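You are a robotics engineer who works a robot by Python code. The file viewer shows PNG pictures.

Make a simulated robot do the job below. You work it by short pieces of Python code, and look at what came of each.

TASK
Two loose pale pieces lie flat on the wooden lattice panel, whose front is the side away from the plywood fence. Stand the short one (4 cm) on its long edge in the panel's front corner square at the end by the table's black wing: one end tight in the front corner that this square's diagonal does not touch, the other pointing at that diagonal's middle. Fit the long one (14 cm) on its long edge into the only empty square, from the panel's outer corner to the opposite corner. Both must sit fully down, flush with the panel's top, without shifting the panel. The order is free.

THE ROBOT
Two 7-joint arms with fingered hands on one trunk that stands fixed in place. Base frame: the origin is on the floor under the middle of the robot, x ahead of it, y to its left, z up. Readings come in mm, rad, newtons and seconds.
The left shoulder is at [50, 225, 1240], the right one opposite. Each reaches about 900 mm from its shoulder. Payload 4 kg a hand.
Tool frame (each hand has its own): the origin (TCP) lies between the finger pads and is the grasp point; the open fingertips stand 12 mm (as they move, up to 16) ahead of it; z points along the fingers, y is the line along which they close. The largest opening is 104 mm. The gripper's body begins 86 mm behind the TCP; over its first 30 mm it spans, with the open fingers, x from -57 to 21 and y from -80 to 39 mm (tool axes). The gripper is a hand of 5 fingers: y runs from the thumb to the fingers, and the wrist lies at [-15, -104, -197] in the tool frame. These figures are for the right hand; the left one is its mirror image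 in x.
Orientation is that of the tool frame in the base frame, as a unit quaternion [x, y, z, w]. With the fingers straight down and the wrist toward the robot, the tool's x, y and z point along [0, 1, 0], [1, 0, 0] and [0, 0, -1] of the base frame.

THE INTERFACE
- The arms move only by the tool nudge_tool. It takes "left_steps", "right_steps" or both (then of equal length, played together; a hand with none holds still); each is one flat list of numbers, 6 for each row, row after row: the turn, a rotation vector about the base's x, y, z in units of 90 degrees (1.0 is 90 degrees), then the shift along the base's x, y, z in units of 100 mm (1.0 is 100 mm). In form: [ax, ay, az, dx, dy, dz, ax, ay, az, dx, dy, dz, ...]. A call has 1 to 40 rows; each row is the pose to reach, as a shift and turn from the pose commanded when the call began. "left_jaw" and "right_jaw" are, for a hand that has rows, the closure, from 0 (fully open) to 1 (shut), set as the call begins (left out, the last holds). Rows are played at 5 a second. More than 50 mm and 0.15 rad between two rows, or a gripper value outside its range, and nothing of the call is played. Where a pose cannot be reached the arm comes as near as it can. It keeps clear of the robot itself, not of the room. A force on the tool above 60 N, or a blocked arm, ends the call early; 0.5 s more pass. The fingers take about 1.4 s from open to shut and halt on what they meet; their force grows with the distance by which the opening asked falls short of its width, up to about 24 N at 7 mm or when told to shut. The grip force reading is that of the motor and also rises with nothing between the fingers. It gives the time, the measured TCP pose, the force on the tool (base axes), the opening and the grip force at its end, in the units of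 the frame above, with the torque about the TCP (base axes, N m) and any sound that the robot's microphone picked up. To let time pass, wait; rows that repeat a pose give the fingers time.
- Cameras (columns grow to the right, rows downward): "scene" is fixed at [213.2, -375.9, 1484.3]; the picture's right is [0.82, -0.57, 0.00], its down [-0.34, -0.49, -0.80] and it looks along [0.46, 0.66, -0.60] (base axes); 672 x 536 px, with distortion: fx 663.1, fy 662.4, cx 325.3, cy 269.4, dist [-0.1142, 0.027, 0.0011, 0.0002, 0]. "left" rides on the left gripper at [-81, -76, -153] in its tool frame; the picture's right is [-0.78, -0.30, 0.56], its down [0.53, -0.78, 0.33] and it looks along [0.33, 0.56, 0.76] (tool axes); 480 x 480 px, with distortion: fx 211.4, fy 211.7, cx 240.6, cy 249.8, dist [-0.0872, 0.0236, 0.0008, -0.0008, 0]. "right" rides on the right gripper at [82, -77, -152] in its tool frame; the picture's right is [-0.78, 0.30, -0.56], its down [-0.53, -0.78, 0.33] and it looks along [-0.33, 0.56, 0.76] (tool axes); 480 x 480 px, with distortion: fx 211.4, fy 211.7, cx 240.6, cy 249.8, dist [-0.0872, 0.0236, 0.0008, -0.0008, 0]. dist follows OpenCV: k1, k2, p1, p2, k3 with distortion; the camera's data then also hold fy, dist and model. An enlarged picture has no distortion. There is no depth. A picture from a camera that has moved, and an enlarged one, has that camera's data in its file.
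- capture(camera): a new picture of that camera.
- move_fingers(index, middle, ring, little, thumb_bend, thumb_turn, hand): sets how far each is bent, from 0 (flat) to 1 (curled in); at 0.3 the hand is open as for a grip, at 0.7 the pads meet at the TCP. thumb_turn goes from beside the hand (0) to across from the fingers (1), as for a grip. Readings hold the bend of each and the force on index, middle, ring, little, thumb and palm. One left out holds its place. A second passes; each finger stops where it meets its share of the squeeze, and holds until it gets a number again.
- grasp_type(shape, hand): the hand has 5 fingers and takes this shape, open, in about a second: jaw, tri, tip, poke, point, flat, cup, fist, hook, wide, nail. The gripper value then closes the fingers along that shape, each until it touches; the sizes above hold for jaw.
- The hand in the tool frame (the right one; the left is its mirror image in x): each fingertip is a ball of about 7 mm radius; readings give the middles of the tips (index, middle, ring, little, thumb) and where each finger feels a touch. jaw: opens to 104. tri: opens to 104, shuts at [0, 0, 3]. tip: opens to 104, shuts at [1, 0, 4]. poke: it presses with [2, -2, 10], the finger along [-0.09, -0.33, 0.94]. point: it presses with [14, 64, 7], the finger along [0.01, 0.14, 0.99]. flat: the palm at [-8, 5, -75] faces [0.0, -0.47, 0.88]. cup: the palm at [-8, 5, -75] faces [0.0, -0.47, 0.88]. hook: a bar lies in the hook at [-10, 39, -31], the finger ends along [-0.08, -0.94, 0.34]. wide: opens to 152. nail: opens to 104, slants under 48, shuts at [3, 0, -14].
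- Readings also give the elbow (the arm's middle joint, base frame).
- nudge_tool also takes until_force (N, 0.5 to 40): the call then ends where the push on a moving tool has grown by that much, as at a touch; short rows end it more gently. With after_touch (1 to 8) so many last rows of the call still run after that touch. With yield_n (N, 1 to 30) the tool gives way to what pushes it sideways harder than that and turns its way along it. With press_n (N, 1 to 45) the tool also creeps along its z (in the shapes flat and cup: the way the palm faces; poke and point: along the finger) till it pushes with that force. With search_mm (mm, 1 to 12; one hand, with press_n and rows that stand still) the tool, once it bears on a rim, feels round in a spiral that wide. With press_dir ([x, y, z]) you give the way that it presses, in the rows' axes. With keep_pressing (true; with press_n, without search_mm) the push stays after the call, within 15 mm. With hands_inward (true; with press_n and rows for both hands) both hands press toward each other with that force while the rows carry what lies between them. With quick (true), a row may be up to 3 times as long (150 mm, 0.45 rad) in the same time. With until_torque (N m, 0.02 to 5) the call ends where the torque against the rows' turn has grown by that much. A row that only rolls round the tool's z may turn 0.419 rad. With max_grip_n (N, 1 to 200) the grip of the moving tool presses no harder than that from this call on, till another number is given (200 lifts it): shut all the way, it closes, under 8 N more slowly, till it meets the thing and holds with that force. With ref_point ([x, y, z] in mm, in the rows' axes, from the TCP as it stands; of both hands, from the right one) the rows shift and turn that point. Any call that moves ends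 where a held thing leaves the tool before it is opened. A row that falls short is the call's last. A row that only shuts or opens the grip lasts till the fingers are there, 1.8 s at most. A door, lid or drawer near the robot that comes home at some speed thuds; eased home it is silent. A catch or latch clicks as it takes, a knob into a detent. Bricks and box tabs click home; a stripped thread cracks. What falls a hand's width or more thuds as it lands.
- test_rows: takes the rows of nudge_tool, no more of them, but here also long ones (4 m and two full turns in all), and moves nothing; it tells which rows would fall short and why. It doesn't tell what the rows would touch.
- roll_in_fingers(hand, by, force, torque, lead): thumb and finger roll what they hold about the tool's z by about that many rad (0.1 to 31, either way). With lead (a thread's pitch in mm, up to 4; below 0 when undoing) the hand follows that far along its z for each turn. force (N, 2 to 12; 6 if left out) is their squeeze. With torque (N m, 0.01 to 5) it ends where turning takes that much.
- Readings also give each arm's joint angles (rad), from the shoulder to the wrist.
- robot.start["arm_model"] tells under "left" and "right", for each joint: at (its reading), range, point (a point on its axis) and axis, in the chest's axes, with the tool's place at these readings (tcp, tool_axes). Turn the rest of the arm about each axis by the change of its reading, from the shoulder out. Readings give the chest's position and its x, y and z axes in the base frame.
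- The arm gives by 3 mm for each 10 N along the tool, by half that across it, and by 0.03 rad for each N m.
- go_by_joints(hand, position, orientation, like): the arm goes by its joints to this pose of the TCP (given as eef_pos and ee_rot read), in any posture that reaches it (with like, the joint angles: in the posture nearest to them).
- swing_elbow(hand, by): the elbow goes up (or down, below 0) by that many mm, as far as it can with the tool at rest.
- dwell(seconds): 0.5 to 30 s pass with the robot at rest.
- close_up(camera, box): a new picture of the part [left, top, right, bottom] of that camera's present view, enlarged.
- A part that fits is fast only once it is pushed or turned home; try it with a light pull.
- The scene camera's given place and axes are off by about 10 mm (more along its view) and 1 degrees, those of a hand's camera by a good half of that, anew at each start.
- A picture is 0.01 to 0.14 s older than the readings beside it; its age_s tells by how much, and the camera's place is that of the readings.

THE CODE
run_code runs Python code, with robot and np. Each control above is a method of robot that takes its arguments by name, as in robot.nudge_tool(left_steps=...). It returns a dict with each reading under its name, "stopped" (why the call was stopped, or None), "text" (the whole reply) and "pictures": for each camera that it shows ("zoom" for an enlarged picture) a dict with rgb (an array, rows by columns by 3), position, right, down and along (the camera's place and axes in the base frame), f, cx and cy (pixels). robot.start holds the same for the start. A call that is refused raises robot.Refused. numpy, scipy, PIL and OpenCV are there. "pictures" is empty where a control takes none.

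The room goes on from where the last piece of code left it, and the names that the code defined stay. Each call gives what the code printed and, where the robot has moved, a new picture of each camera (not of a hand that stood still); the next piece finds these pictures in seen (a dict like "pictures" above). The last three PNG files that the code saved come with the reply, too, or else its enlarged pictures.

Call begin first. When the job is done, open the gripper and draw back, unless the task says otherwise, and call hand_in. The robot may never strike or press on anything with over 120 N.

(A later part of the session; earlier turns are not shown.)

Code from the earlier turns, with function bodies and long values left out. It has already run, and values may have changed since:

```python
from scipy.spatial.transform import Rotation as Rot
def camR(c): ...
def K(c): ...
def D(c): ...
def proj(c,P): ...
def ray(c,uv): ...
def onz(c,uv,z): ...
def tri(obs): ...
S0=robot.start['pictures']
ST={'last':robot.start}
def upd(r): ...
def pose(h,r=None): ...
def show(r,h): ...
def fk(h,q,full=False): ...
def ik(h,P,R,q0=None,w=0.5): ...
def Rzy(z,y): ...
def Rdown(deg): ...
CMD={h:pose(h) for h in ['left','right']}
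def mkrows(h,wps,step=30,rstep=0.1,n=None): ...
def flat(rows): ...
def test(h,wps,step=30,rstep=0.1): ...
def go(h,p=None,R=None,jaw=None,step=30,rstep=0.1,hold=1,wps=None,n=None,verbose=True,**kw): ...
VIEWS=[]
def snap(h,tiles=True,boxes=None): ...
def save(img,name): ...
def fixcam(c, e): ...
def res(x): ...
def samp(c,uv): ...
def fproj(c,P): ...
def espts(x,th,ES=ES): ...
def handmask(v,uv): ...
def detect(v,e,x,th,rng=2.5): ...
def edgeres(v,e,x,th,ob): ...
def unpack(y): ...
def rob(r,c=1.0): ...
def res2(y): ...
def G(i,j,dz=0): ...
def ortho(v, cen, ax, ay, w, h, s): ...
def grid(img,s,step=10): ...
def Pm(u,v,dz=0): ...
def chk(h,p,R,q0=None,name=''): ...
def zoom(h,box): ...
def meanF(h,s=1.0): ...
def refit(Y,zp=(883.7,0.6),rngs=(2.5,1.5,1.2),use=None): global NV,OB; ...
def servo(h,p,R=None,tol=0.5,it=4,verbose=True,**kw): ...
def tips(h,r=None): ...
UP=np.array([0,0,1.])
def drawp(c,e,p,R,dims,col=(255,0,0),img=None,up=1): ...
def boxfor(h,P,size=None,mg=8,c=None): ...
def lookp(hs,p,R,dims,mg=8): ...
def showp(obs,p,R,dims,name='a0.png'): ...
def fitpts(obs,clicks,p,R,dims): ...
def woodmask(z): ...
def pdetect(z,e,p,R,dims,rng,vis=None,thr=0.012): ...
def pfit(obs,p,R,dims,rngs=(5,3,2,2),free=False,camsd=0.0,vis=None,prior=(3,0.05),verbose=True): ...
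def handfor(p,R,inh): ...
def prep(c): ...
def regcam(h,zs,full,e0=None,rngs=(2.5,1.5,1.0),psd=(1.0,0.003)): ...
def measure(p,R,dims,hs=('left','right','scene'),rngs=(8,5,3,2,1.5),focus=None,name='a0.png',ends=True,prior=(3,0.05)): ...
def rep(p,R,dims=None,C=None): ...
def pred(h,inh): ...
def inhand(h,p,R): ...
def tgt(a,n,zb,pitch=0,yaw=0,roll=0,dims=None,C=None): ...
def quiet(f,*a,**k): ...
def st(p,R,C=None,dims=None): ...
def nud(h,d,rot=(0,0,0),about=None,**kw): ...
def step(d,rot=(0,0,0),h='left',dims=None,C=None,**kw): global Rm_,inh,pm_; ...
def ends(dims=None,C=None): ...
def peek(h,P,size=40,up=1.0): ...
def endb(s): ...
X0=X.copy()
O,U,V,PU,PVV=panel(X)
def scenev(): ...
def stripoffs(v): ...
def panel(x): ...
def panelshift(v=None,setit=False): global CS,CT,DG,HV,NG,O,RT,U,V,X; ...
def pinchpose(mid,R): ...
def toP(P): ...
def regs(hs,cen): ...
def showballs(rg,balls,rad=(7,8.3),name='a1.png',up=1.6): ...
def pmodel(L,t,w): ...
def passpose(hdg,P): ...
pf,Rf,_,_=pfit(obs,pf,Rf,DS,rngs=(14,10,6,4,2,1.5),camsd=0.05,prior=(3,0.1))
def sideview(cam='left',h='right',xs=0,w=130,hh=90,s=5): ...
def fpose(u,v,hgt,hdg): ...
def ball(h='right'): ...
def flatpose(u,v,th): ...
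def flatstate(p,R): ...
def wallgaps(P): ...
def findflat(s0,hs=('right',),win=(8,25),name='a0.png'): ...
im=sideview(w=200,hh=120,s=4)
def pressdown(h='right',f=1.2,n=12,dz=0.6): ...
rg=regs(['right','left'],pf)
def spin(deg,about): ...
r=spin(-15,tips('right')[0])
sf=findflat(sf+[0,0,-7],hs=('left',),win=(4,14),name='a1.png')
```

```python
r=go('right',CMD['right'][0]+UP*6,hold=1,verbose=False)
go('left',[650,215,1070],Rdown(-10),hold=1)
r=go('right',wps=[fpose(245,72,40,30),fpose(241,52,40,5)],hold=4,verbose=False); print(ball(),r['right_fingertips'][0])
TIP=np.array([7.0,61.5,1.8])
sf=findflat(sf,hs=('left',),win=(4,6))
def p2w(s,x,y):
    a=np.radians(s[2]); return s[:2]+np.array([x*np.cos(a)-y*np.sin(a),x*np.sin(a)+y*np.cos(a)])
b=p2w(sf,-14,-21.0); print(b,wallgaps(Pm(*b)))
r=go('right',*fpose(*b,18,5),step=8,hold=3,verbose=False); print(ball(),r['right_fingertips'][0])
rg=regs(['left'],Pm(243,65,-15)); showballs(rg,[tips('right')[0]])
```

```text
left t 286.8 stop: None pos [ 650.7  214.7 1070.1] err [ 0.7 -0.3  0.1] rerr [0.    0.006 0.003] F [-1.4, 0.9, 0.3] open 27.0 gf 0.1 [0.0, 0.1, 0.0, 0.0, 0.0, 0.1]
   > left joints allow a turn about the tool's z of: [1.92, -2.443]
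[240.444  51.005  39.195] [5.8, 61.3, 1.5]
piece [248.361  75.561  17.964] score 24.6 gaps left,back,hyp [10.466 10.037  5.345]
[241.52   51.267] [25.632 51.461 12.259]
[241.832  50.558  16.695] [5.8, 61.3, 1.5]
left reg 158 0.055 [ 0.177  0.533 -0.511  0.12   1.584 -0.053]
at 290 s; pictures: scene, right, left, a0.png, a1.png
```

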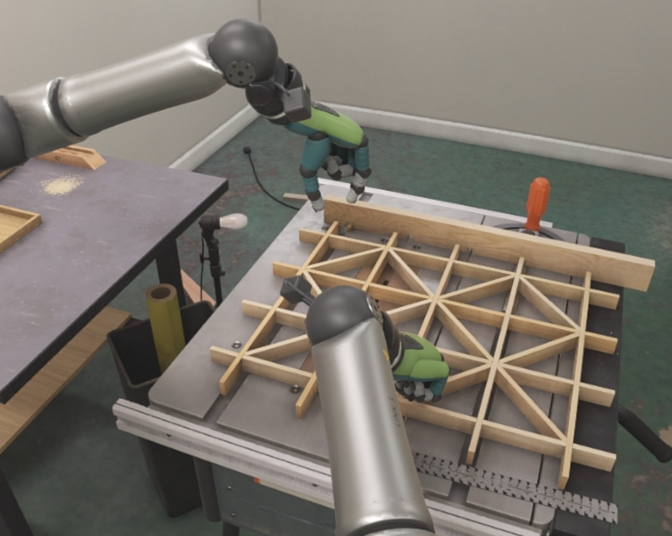

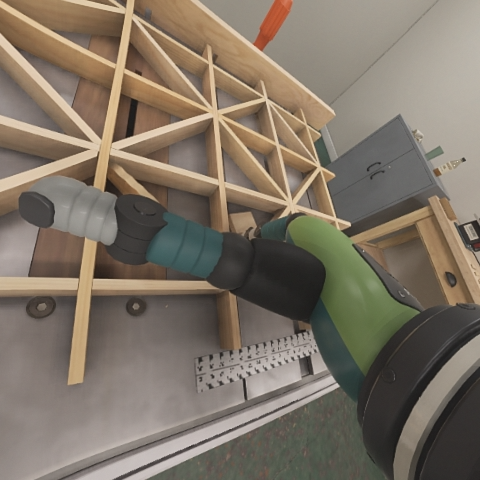

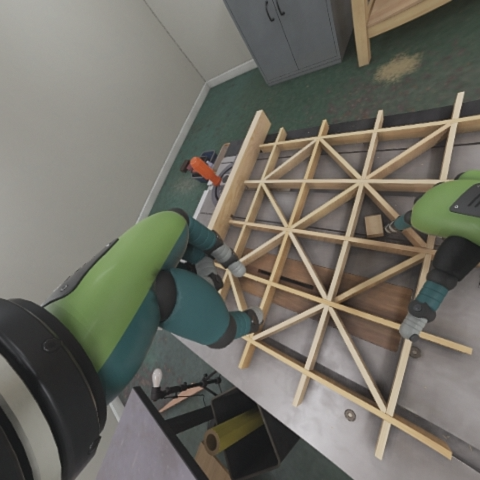

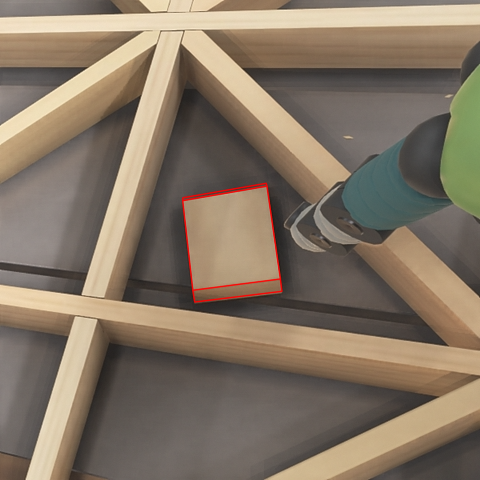

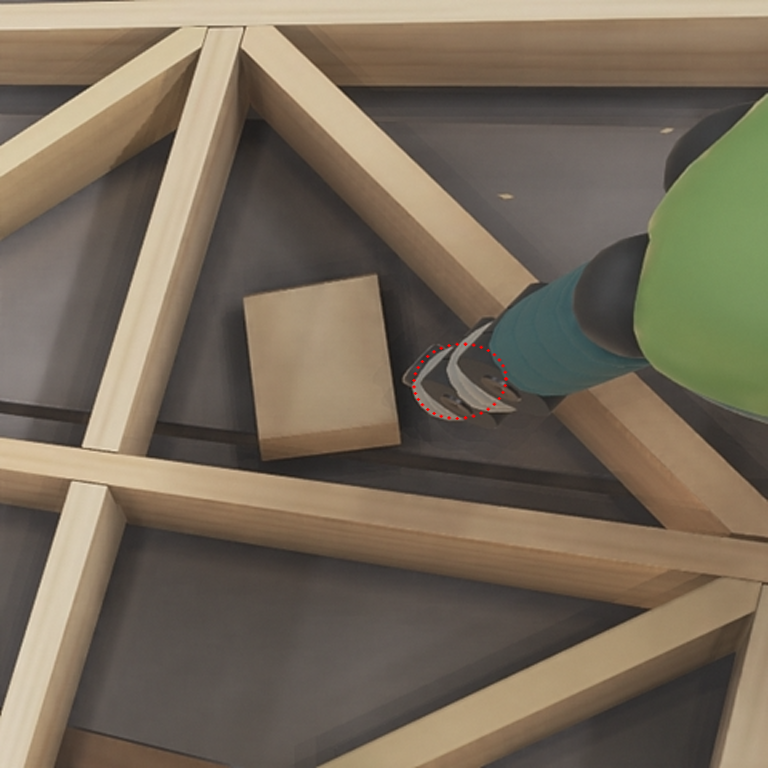

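```python
r=go('right',CMD['right'][0]-UP*8.7,step=2,hold=3,verbose=False); print(ball(),r['right_finger forces'])
def push(ang,dist,h='right'):
    a=np.radians(ang); r=go(h,CMD[h][0]+(U*np.cos(a)+V*np.sin(a))*dist,step=1.5,hold=3,verbose=False); print(ball(h),r[h+'_finger forces'],r[h+'_mean force'],r['stopped']); return r
r=push(120,13)
sf=findflat(sf+[-2,5,-12],hs=('left',),win=(7,16))
```

```text
[242.44   51.472  10.495] [0.0, 0.1, 0.0, 0.0, 0.1, 0.1]
[235.954  61.083   7.795] [0.0, 0.0, 0.0, 0.1, 0.0, 0.1] [-0.12, -0.08, 0.0] None
piece [246.411  83.157   6.662] score 24.9 gaps left,back,hyp [ 9.946  5.661 10.132]
at 294 s; pictures: scene, right, a0.png
```

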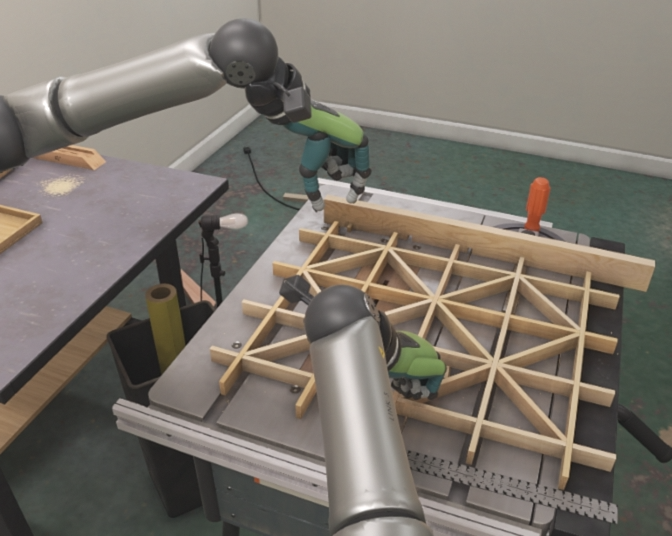

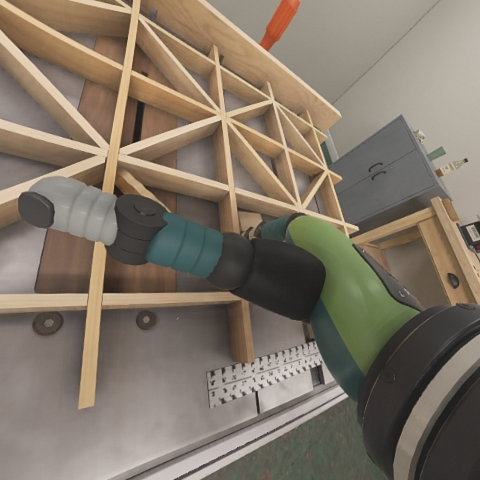

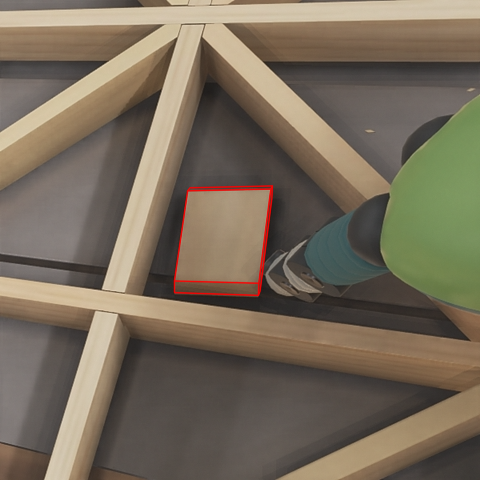

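```python
r=push(115,5.5)
sf=findflat(sf+[-1,3,-5],hs=('left',),win=(4,8))
def drag(to,start_back=6,maxd=30,f=1.6,hdg=5):
    global sf
    d=np.array(to)-sf[:2]; u=d/np.linalg.norm(d); b=sf[:2]-u*start_back
    p=CMD['right'][0].copy(); p[2]=fpose(*b,20,hdg)[0][2]
    go('right',wps=[(p,CMD['right'][1]),fpose(*b,20,hdg),fpose(*b,14.5,hdg)],step=6,hold=2,verbose=False)
    pressdown(f=f)
    for i in range(3):
        d=np.array(to)-sf[:2]; n=np.linalg.norm(d)
        if n<1.2: break
        n=min(n*1.15,13); push(np.degrees(np.arctan2(d[1],d[0])),n)
        sf=findflat(sf+np.r_[d/np.linalg.norm(d)*n*0.7,0],hs=('left',),win=(6,8))
        off=ball()[:2]-sf[:2]
        if np.linalg.norm(off)>8.5: break
        if max(ST['last']['right_finger forces'])<f*0.6: pressdown(f=f,n=3)
    go('right',CMD['right'][0]+UP*8,step=4,hold=1,verbose=False)
r=push(295,2)
drag([241,67.5])
sf=findflat(sf,hs=('left',),win=(4,6))
```

```text
[232.777  67.524   8.895] [0.0, 0.1, 0.1, 0.0, 0.0, 0.1] [-0.12, 0.04, -0.13] None
piece [246.103  87.176   0.634] score 25.0 gaps left,back,hyp [10.733  3.588 12.478]
[233.864  65.359   8.895] [0.1, 0.1, 0.1, 0.1, 0.0, 0.0] [-0.37, -0.08, 0.21] None
4 [245.311  92.088  12.488] [1.9, 0.0, 0.0, 0.1, 0.1, 0.1] [[6.8, 61.0, 6.6], None, None, None, None] [7.5, 61.0, 2.3] [0.08, 0.13, 0.73]
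[245.064  83.74   13.702] [0.3, 0.0, 0.1, 0.0, 0.0, 0.0] [0.18, 0.37, 0.38] None
piece [243.72   84.493   0.716] score 17.7 gaps left,back,hyp [ 8.333  6.244 12.274]
1 [243.943  81.531  12.335] [2.3, 0.0, 0.1, 0.0, 0.0, 0.0] [[7.7, 62.1, 7.6], None, None, None, None] [7.9, 61.4, 1.0] [0.3, -0.34, 1.62]
[245.031  69.192  13.075] [1.6, 0.0, 0.0, 0.1, 0.2, 0.0] [0.16, -0.22, 2.12] None
piece [246.968  79.415   0.182] score 20.0 gaps left,back,hyp [11.689 11.501  6.334]
piece [245.169  79.895   0.539] score 22.6 gaps left,back,hyp [ 9.818 10.902  7.98 ]
at 314 s; pictures: scene, right, a0.png
```

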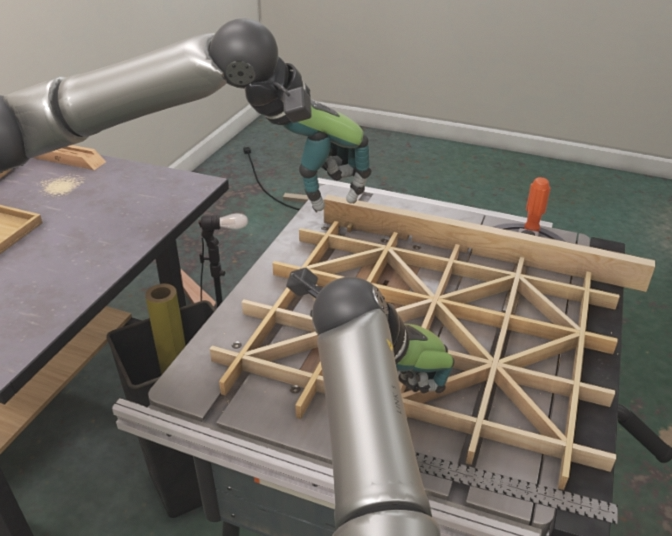

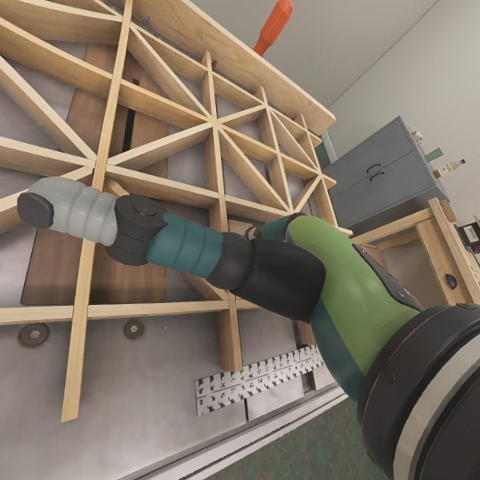

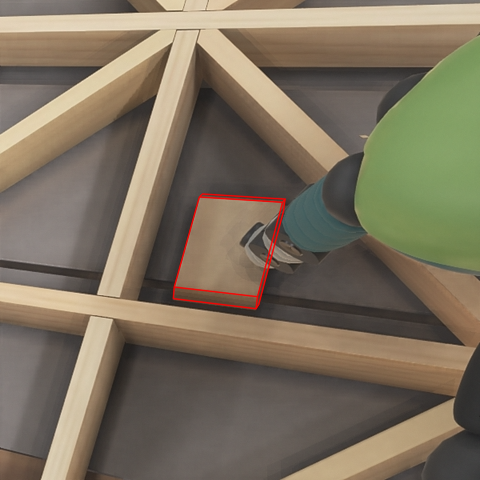

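```python
def place(b,hgt=8.2,hdg=5,via=26):
    p=CMD['right'][0].copy(); p[2]=fpose(*b,via,hdg)[0][2]
    print('finger gaps',wallgaps(Pm(*b)))
    r=go('right',wps=[(p,CMD['right'][1]),fpose(*b,via,hdg),fpose(*b,17,hdg)],step=6,hold=3,verbose=False); print(ball(),r['right_finger forces'],r['right_fingertips'][0])
    if max(r['right_finger forces'])>0.4: return r
    for hh in (13,10.5,hgt):
        r=go('right',*fpose(*b,hh,hdg),step=1.5,hold=2,verbose=False)
        if max(r['right_finger forces'])>0.4: break
    print(ball(),r['right_finger forces'],r.get('right_touch')); return r
TIP=np.array([6.9,61.3,1.7])
go('right',*fpose(268,80,45,5),hold=3,verbose=False)
sf=findflat(sf,hs=('left',),win=(3,4))
r=place(p2w(sf,26.5,0.5))
r=push(215,7)
sf=findflat(sf+[-3,-1,-4],hs=('left',),win=(4,8))
```

```text
piece [245.188  79.803   0.512] score 25.0 gaps left,back,hyp [ 9.843 11.002  7.899]
finger gaps [55.794 22.187 11.63 ]
[272.387  81.295  15.193] [0.0, 0.0, 0.1, 0.0, 0.0, 0.1] [6.0, 61.0, 2.3]
[270.059  80.33    7.093] [0.0, 0.0, 0.0, 0.1, 0.0, 0.1] None
[265.909  76.262   6.493] [0.0, 0.1, 0.0, 0.0, 0.1, 0.0] [0.14, -0.09, -0.36] None
piece [242.302  79.479  -1.327] score 25.0 gaps left,back,hyp [ 6.898 11.054  9.543]
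at 322 s; pictures: scene, right, a0.png
```

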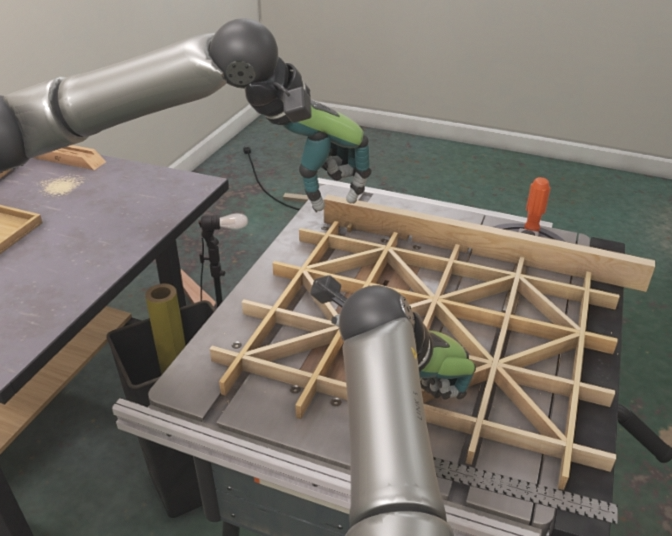

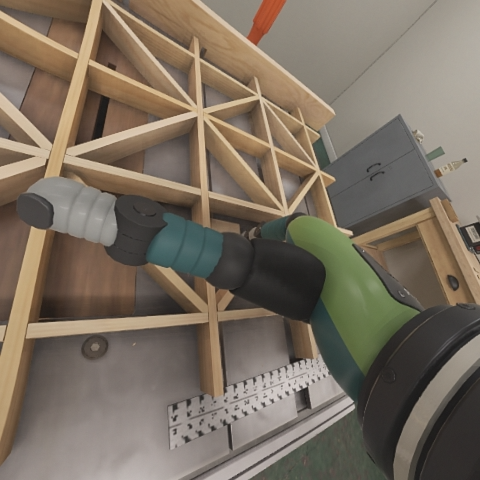

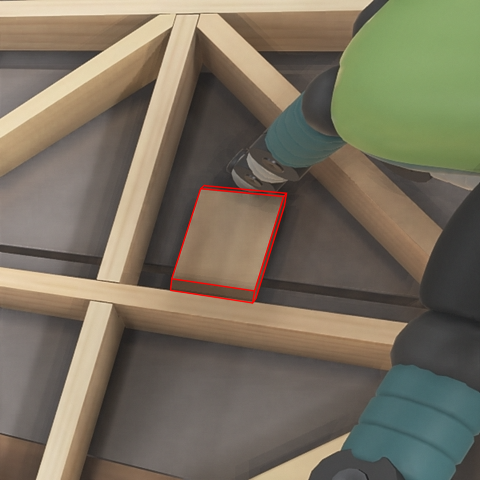

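```python
r=push(35,2.5)
b=p2w(sf,0,6.5)
go('right',wps=[(CMD['right'][0]+UP*13,CMD['right'][1]),fpose(*b,21,5),fpose(*b,14.5,5)],step=6,hold=2,verbose=False)
r=pressdown(f=1.8)
a=np.radians(260); r=go('right',CMD['right'][0]+(U*np.cos(a)+V*np.sin(a))*13,n=1,hold=2,verbose=False); print(ball(),r['right_finger forces'])
go('right',wps=[(CMD['right'][0]+UP*10,CMD['right'][1]),fpose(272,84,45,5)],step=10,hold=3,verbose=False)
sf=findflat(sf+[-1.5,-8,0],hs=('left',),win=(7,8))
```

```text
[268.176  79.307   8.293] [0.1, 0.0, 0.0, 0.1, 0.1, 0.1] [-0.43, 0.24, 0.22] None
7 [244.491  88.881  11.185] [1.9, 0.1, 0.0, 0.0, 0.0, 0.0] [[6.3, 64.6, 4.7], None, None, None, None] [6.2, 64.9, 0.9] [-0.33, -0.19, 1.56]
[241.297  75.716  12.576] [2.6, 0.0, 0.0, 0.0, 0.0, 0.1]
piece [242.019  75.265  -1.035] score 25.0 gaps left,back,hyp [ 6.674 15.365  6.788]
at 337 s; pictures: scene, right, a0.png
```

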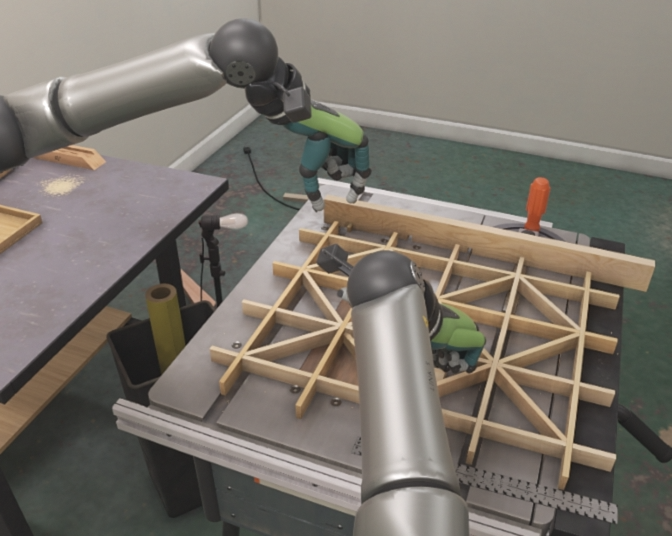

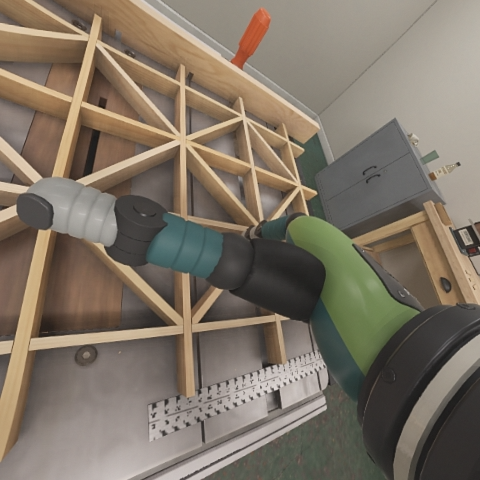

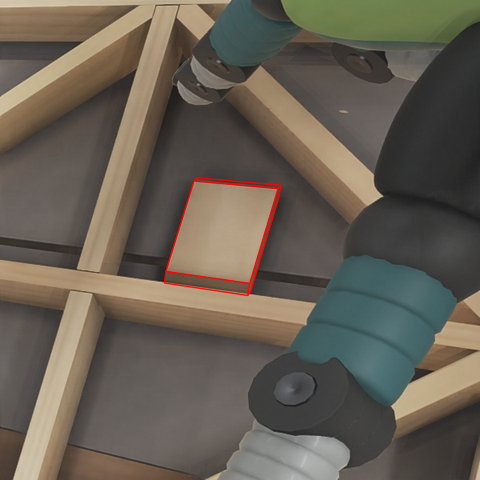

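```python
r=upd(robot.dwell(seconds=1)); print(r['right_fingertips'][0]); TIP=np.array([6.8,62.3,1.6])
b=p2w(sf,13.5,11.75+4.3)
r=place(b,hgt=12.6,via=30)
rg=regs(['left'],Pm(250,80,-15)); showballs(rg,[tips('right')[0]])
r=push(258,4)
sf=findflat(sf+[0,-2,-3],hs=('left',),win=(3,6))
```

```text
[6.1, 62.7, 0.7]
finger gaps [39.918 11.658 30.302]
[255.719  92.162  18.272] [0.0, 0.1, 0.0, 0.0, 0.1, 0.0] [6.1, 62.7, 0.7]
[256.134  92.605  12.572] [0.1, 0.1, 0.0, 0.0, 0.1, 0.1] None
left reg 161 0.065 [-0.041  0.214 -0.581  1.201  1.095 -0.214]
[256.009  86.809  13.772] [0.1, 0.0, 0.0, 0.0, 0.0, 0.1] [0.09, -0.19, 0.22] None
piece [242.068  73.508  -2.707] score 22.7 gaps left,back,hyp [ 6.396 16.571  5.374]
at 345 s; pictures: scene, right, a1.png, a0.png
```

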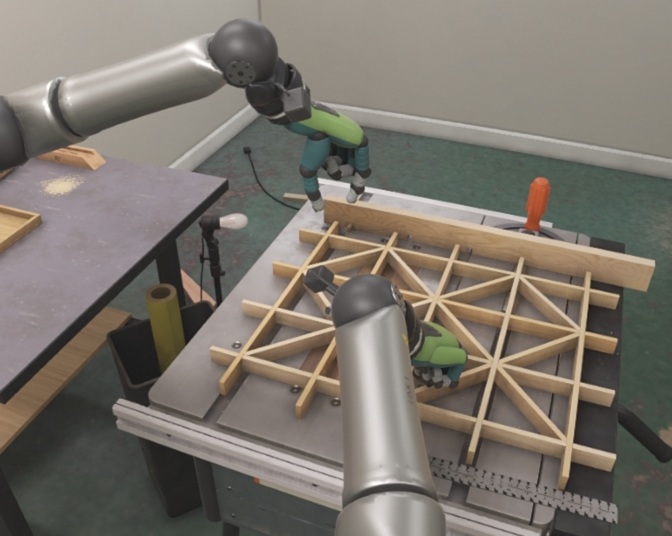

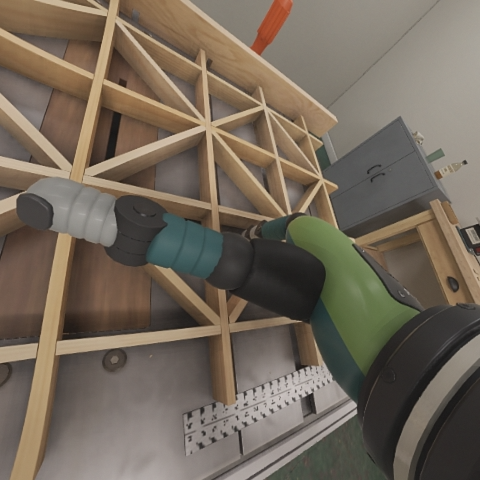

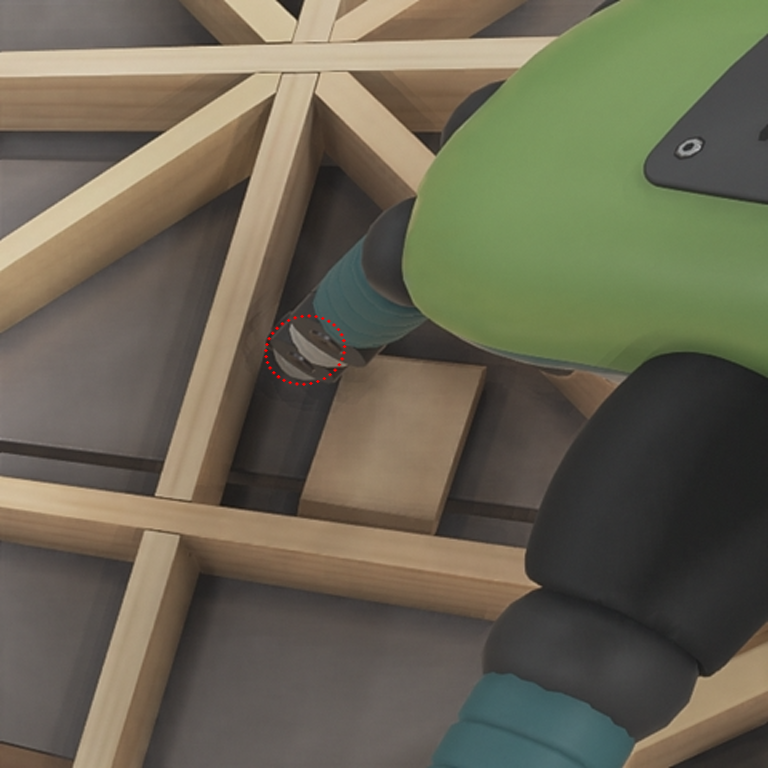

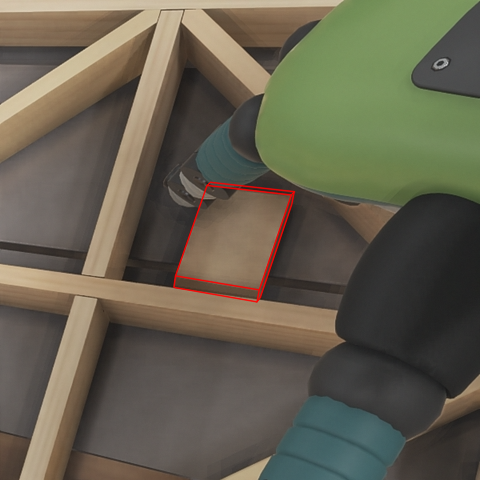

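```python
r=push(78,3.2)
r=go('right',CMD['right'][0]-UP*2.3,step=1,hold=3,verbose=False); print(ball(),r['right_finger forces'])
r=push(245,6)
sf=findflat(sf+[-0.7,-3,-4],hs=('left',),win=(3,6))
r=push(70,2.0)
r=go('right',CMD['right'][0]-UP*2.0,step=1,hold=3,verbose=False); print(ball(),r['right_finger forces'])
r=push(240,6)
sf=findflat(sf+[-0.7,-3,-4],hs=('left',),win=(3,6))
```

```text
[255.971  90.913  12.572] [0.0, 0.0, 0.0, 0.0, 0.0, 0.0] [-0.17, 0.04, 0.15] None
[256.47   90.94   12.172] [0.0, 0.0, 0.0, 0.1, 0.1, 0.0]
[252.491  84.958  10.472] [0.1, 0.0, 0.0, 0.1, 0.0, 0.0] [0.41, 0.01, -0.01] None
piece [240.619  69.234  -7.86 ] score 22.3 gaps left,back,hyp [ 4.046 19.214  3.075]
[254.563  88.254  10.072] [0.1, 0.0, 0.1, 0.0, 0.1, 0.0] [0.38, 0.07, 0.43] None
[254.175  88.393   8.972] [0.0, 0.1, 0.1, 0.1, 0.0, 0.0]
[252.305  81.602   8.272] [0.0, 0.0, 0.0, 0.0, 0.0, 0.0] [-0.13, 0.08, 0.25] None
piece [239.701  65.931 -11.154] score 17.3 gaps left,back,hyp [ 2.64  21.534  1.292]
at 353 s; pictures: scene, right, a0.png
```

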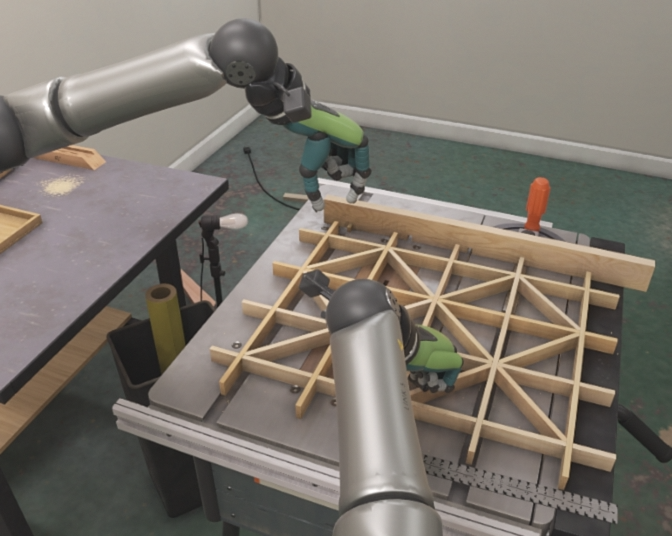

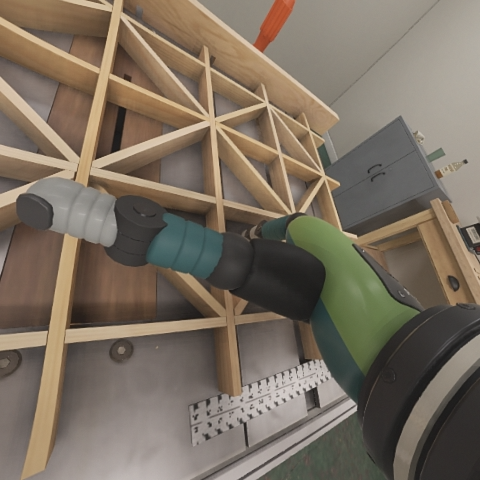

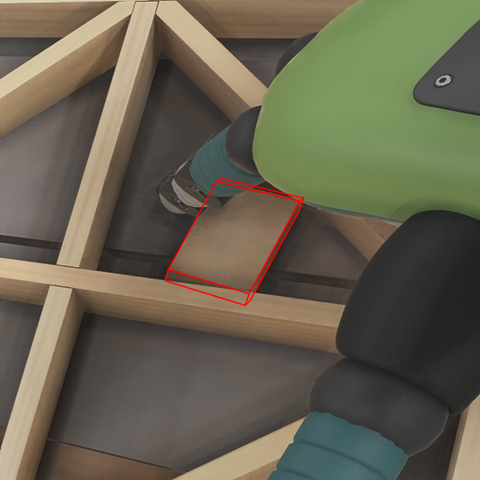

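```python
r=push(75,2.5)
b=p2w(sf,2,-6)
go('right',wps=[(CMD['right'][0]+UP*12,CMD['right'][1]),fpose(*b,21,5),fpose(*b,14.5,5)],step=6,hold=2,verbose=False)
r=pressdown(f=1.6)
a=np.radians(80); r=go('right',CMD['right'][0]+(U*np.cos(a)+V*np.sin(a))*13,n=4,hold=2,verbose=False); print(ball(),r['right_finger forces'])
go('right',wps=[(CMD['right'][0]+UP*10,CMD['right'][1]),fpose(266,86,50,5)],step=10,hold=3,verbose=False)
sf=findflat(sf+[0.7,4,0],hs=('left',),win=(5,6))
```

```text
[252.659  84.486   9.672] [0.0, 0.0, 0.0, 0.0, 0.0, 0.0] [0.09, -0.07, -0.39] None
4 [240.118  59.107  12.134] [2.4, 0.1, 0.1, 0.0, 0.1, 0.0] [[5.2, 61.6, 6.8], None, None, None, None] [5.4, 60.5, 2.3] [0.02, 0.02, 1.6]
[241.548  72.92   12.332] [1.9, 0.1, 0.0, 0.1, 0.0, 0.0]
piece [240.63   71.007 -11.552] score 25.0 gaps left,back,hyp [ 3.515 16.344  4.217]
at 365 s; pictures: scene, right, a0.png
```

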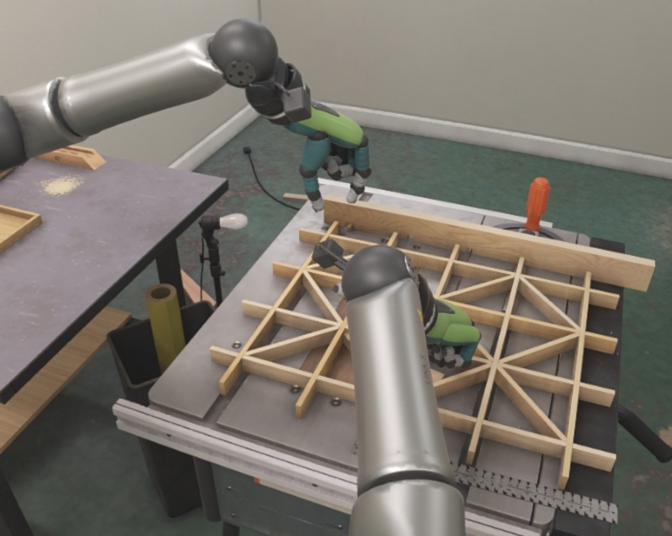

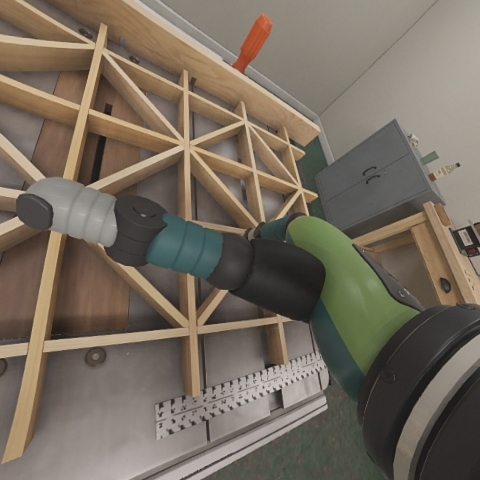

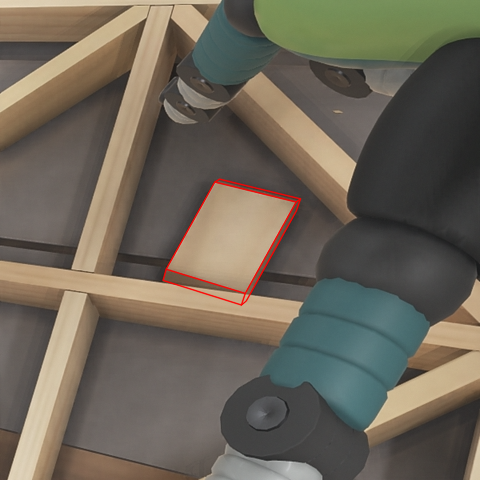

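```python
r=place(p2w(sf,14.0,11.75+6.8+1.8),hgt=8.6,via=28)
r=push(256,7)
sf=findflat(sf+[-1,-4,-5],hs=('left',),win=(3,6))
for i in range(8):
    r=push(253,1.2)
    if r['right_finger forces'][0]>0.25: break
sf=findflat(sf+[-1,-3,-4],hs=('left',),win=(3,6))
```

```text
finger gaps [42.534 14.586 26.382]
[256.256  87.022  17.659] [0.0, 0.0, 0.1, 0.0, 0.1, 0.0] [7.2, 60.7, 1.9]
[257.225  87.575   7.459] [0.0, 0.1, 0.0, 0.1, 0.1, 0.1] None
[254.664  80.286   7.559] [0.1, 0.0, 0.0, 0.0, 0.0, 0.0] [-0.25, -0.11, 0.2] None
piece [239.932  66.78  -17.906] score 18.9 gaps left,back,hyp [ 2.09  18.832  1.763]
[255.192  79.813   8.059] [0.1, 0.1, 0.0, 0.0, 0.0, 0.0] [-0.24, 0.04, 0.12] None
[254.588  77.096   8.059] [0.0, 0.1, 0.1, 0.1, 0.0, 0.0] [-0.04, -0.04, 0.44] None
[254.144  77.153   8.259] [0.1, 0.0, 0.1, 0.0, 0.1, 0.1] [0.06, 0.35, -0.23] None
[252.761  75.797   8.659] [0.0, 0.0, 0.1, 0.1, 0.0, 0.1] [0.03, 0.12, 0.15] None
[252.733  75.936   8.759] [0.0, 0.0, 0.0, 0.0, 0.0, 0.0] [0.24, -0.07, 0.15] None
[252.153  74.883   9.859] [0.0, 0.1, 0.1, 0.1, 0.1, 0.0] [-0.14, -0.46, -0.21] None
[252.912  74.184   7.965] [0.2, 0.0, 0.0, 0.0, 0.0, 0.0] [0.3, 0.32, -0.24] None
[253.977  73.814   8.175] [0.1, 0.1, 0.0, 0.0, 0.0, 0.0] [0.44, 0.12, -0.05] None
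piece [238.841  60.527 -29.554] score 17.8 gaps left,back,hyp [ 0.372 22.459 -1.095]
at 379 s; pictures: scene, right, a0.png
```

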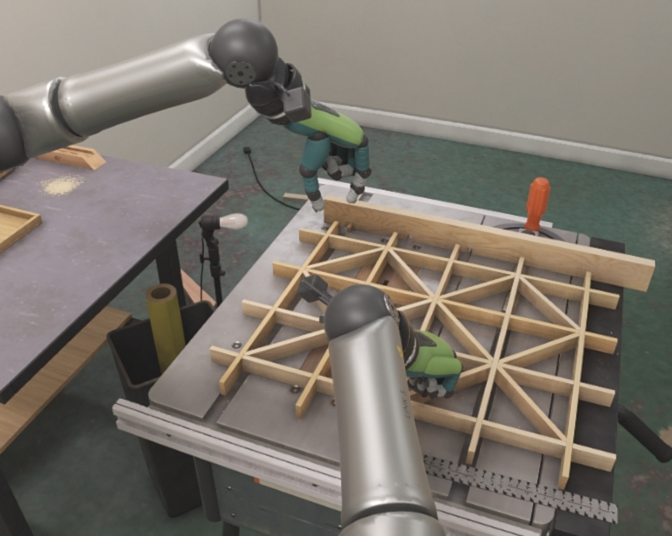

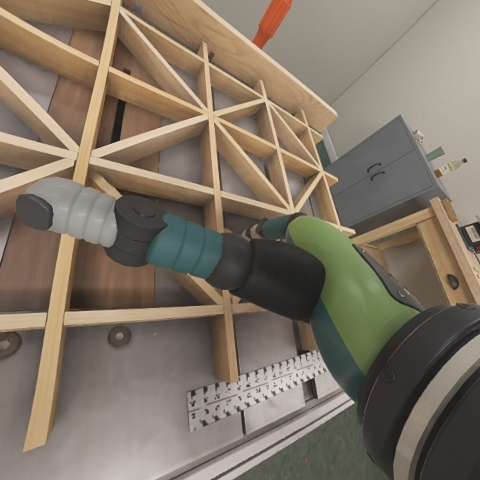

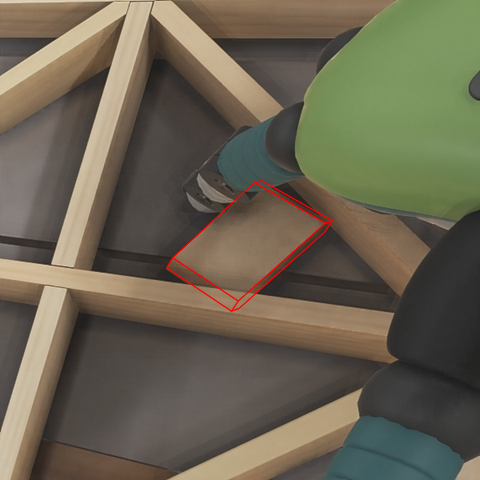

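```python
r=push(65,3)
go('right',wps=[(CMD['right'][0]+UP*25,CMD['right'][1]),fpose(330,60,70,25)],step=15,hold=3,verbose=False)
sf=findflat(sf,hs=('left',),win=(3,6))
panelshift()
save(np.hstack([peek('left',Pm(239,62,-18),70),peek('scene',Pm(239,62,-18),70)]),'a1.png')
```

```text
[254.313  75.148   9.473] [0.0, 0.0, 0.0, 0.0, 0.0, 0.0] [-0.03, 0.19, 0.0] None
piece [238.876  60.431 -30.5  ] score 22.4 gaps left,back,hyp [ 0.396 22.377 -1.083]
panel since start: u,v mm, turn of u-rails, v-rails mrad [-0.811 -0.529  1.464 -3.132] 188 med 0.022
at 383 s; pictures: scene, right, a0.png, a1.png
```

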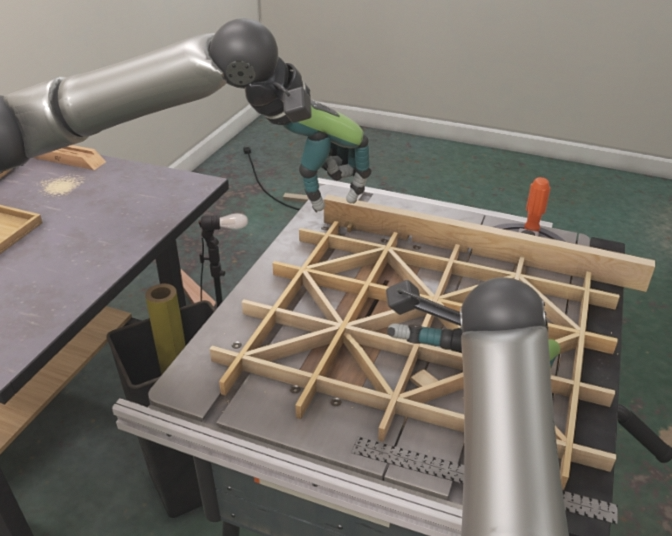

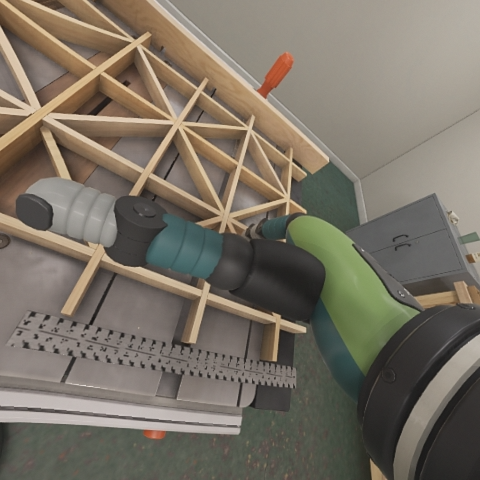

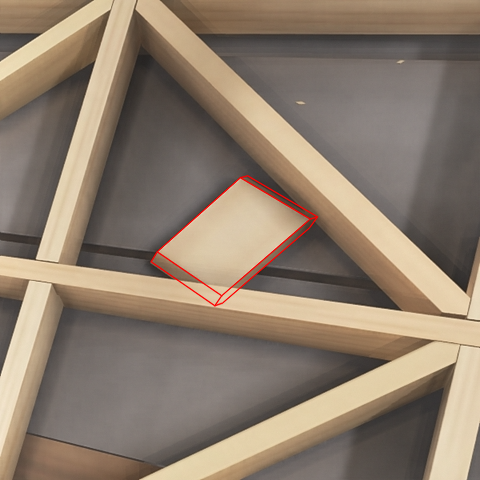

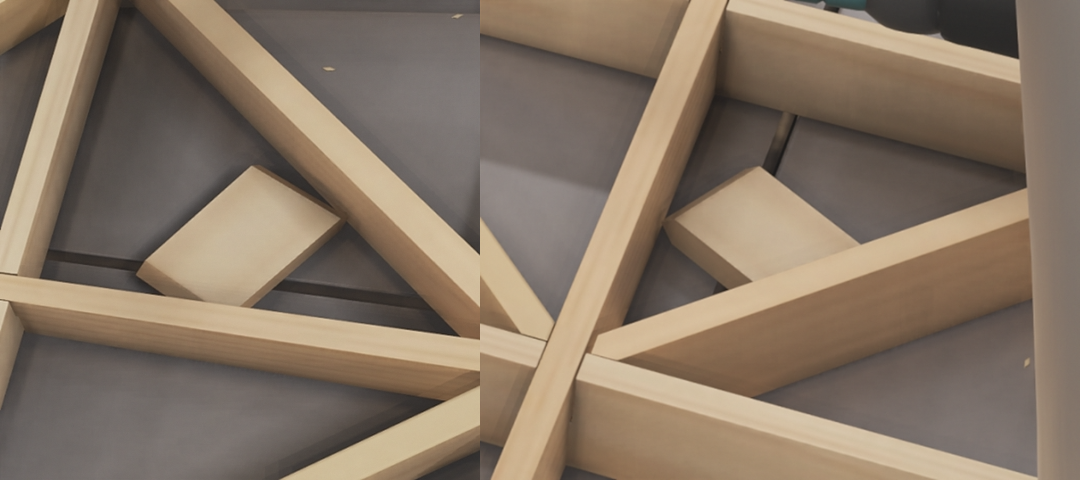

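```python
b=p2w(sf,-12,11.75+6.8+1.5)
go('right',*fpose(*b,45,11),step=15,hold=1,verbose=False)
r=place(b,hgt=8.4,hdg=11,via=28)
for i in range(7):
    r=push(243,1.1)
    sf=findflat(sf,hs=('left',),win=(2,4))
    if sf[2]>-24.0 or r['right_finger forces'][0]>0.6: break
```

```text
finger gaps [22.824 18.931 37.247]
[237.703  85.335  17.789] [0.0, 0.0, 0.0, 0.0, 0.0, 0.1] [7.0, 62.9, 1.4]
[237.729  84.145   7.684] [0.0, 0.0, 0.1, 0.1, 0.0, 0.0] None
[237.175  83.675   8.684] [0.0, 0.1, 0.0, 0.0, 0.0, 0.0] [0.09, -0.23, -0.39] None
piece [238.663  58.865 -26.852] score 11.3 gaps left,back,hyp [ 0.257 24.661 -2.41 ]
[236.314  84.37    8.784] [0.0, 0.1, 0.0, 0.0, 0.0, 0.0] [0.22, -0.15, 0.4] None
piece [240.009  57.618 -26.806] score 11.2 gaps left,back,hyp [ 1.604 25.918 -4.248]
[236.597  82.625   9.259] [0.2, 0.0, 0.0, 0.0, 0.0, 0.0] [0.3, 0.03, -0.28] None
piece [241.195  56.856 -30.27 ] score 9.6 gaps left,back,hyp [ 2.717 25.994 -5.276]
[236.735  82.653   9.259] [0.0, 0.0, 0.1, 0.1, 0.0, 0.1] [0.01, 0.15, 0.07] None
piece [241.241  56.858 -30.275] score 9.9 gaps left,back,hyp [ 2.763 25.991 -5.307]
[234.235  80.685   9.854] [1.2, 0.0, 0.1, 0.1, 0.0, 0.0] [0.79, 0.27, 0.71] None
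piece [243.19   55.424 -28.866] score 9.0 gaps left,back,hyp [ 4.731 27.695 -7.85 ]
at 395 s; pictures: scene, right, a0.png
```

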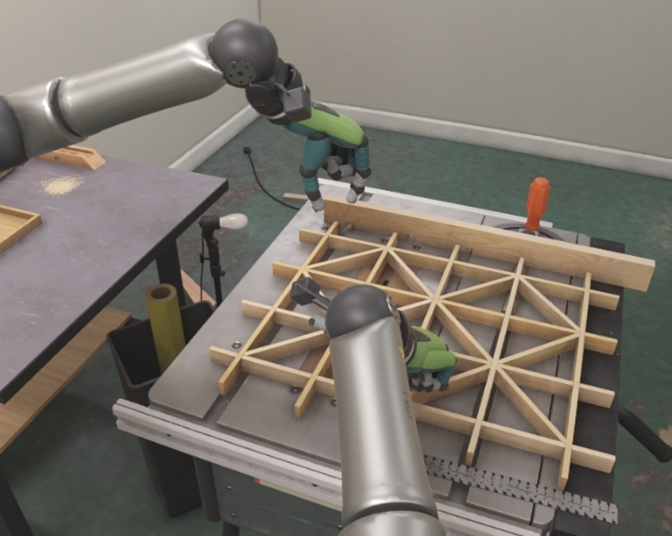

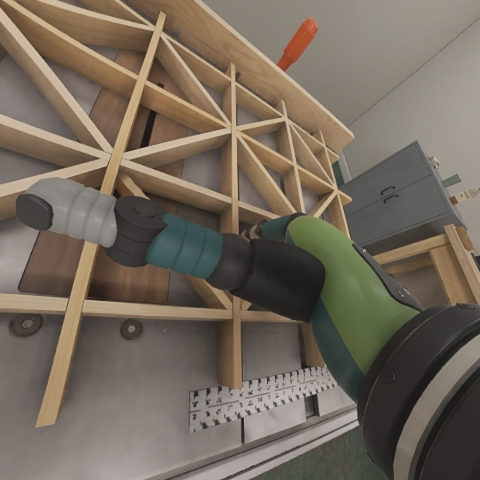

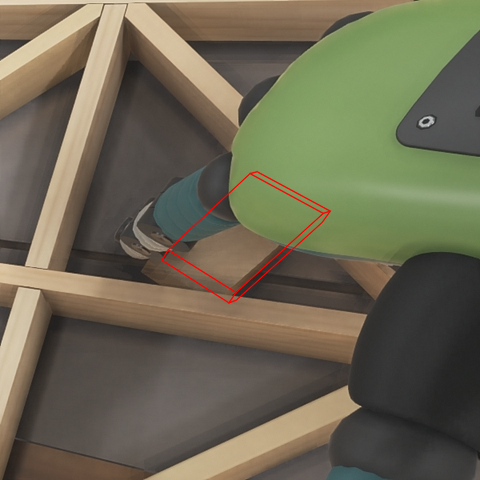

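```python
r=push(63,4)
go('right',wps=[(CMD['right'][0]+UP*25,CMD['right'][1]),fpose(330,60,70,25)],step=15,hold=3,verbose=False)
sf=findflat(np.array([238.5,61,-27.]),hs=('left',),win=(3,8))
panelshift()
CAMT={'left':(np.array([-81,-76,-153.]),np.array([[-0.78,-0.30,0.56],[0.53,-0.78,0.33],[0.33,0.56,0.76]])),'right':(np.array([82,-77,-152.]),np.array([[-0.78,0.30,-0.56],[-0.53,-0.78,0.33],[-0.33,0.56,0.76]]))}
def camat(h,p,R):
    c=dict(S0[h]); M=R.apply(CAMT[h][1]); c['position']=p+R.apply(CAMT[h][0]); c['right'],c['down'],c['along']=M; return c
tg=Pm(240,65,-12); out=[]
q0=ST['last']['left_joint angles']
for cp in ([690,200,1090],[680,170,1130],[660,200,1090]):
  for hd_ in (-20,-40,-60):
    for rx in (0,-15,-30):
      for ry in (0,15,-15):
        R=Rot.from_rotvec(np.radians([rx,ry,0]))*Rdown(hd_); p=np.array(cp)-R.apply(CAMT['left'][0]); c=camat('left',p,R); uv=proj(c,tg)[0]
        if (tg-c['position'])@c['along']<100 or uv.min()<40 or uv.max()>440 or handmask({'h':'left'},[uv,uv-[25,0]]).any() or p[2]<945: continue
        q,ep,er,mg=ik('left',p,R,q0)
        if ep<1 and mg>0.25: out.append((cp,hd_,rx,ry,p.round(),uv.round(),round(mg,2)))
for o in out: print(o)
```

```text
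[237.879  83.566   9.715] [0.1, 0.0, 0.0, 0.0, 0.0, 0.1] [-0.03, -0.18, 0.25] None
piece [238.399  60.217 -29.981] score 22.0 gaps left,back,hyp [-0.076 22.688 -0.955]
panel since start: u,v mm, turn of u-rails, v-rails mrad [-1.254 -1.034 -2.541 -4.409] 189 med 0.025
([680, 170, 1130], -20, 0, 15, array([736., 220., 957.]), array([401., 205.]), np.float64(0.67))
([680, 170, 1130], -20, -15, 0, array([779., 179., 969.]), array([416., 300.]), np.float64(0.74))
([680, 170, 1130], -20, -15, 15, array([735., 176., 949.]), array([359., 259.]), np.float64(0.66))
([680, 170, 1130], -20, -30, 0, array([779., 137., 972.]), array([368., 351.]), np.float64(0.7))
([680, 170, 1130], -20, -30, 15, array([735., 131., 953.]), array([318., 304.]), np.float64(0.65))
([680, 170, 1130], -40, 0, 0, array([790., 183., 977.]), array([419., 227.]), np.float64(0.38))
([680, 170, 1130], -40, -15, 0, array([790., 143., 979.]), array([398., 293.]), np.float64(0.3))
([660, 200, 1090], -40, -30, 0, array([770., 135., 951.]), array([369., 308.]), np.float64(0.4))
([660, 200, 1090], -60, 0, -15, array([804., 175., 970.]), array([413., 176.]), np.float64(0.41))
([660, 200, 1090], -60, -15, -15, array([803., 140., 982.]), array([424., 246.]), np.float64(0.25))
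at 399 s; pictures: scene, right, a0.png
```

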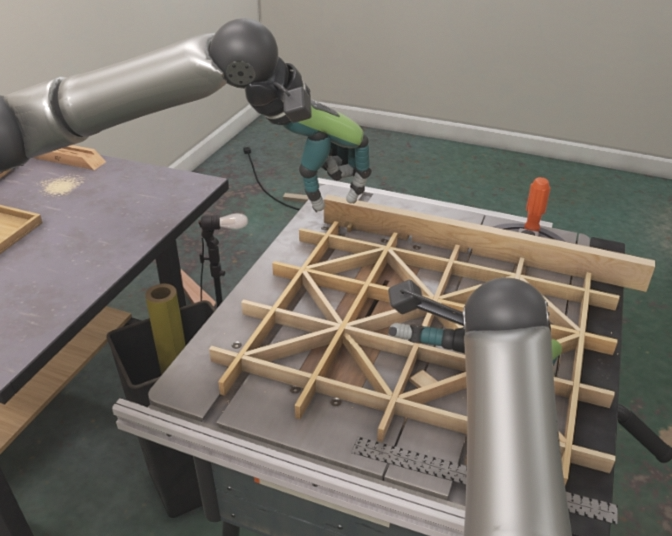

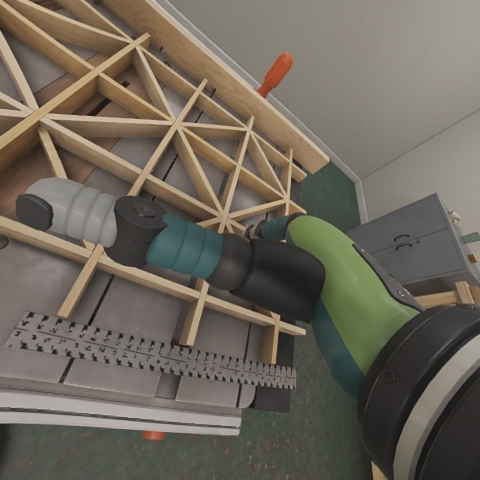

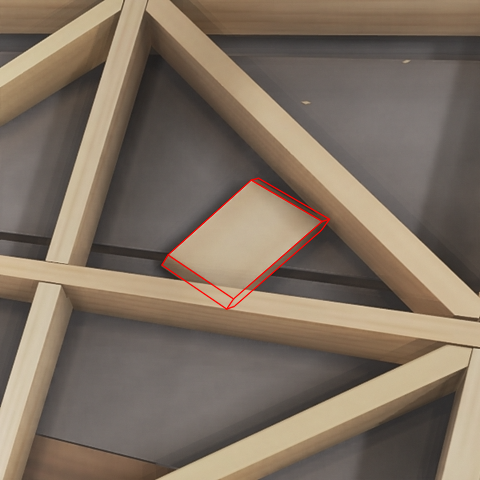

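```python
vs=scenev(); vs['z'].append(zoom('scene',[300,195,470,300])); vs['z'].append(zoom('scene',[430,215,600,320]))
O0,U0,V0,_,_=panel(X0)
rows=[]
for v,js in ((VIEWS[13],(0,1,2)),(vs,(0,1,2)),(VIEWS[7],(0,1,2)),(VIEWS[8],(2,3,4))):
    rows.append(np.hstack([grid(ortho(v,O0+U0*PU*j+V0*360,U0,V0,40,30,8),8) for j in js]))
save(np.vstack(rows),'a1.png')
```

```text
at 399 s; pictures: a1.png
```

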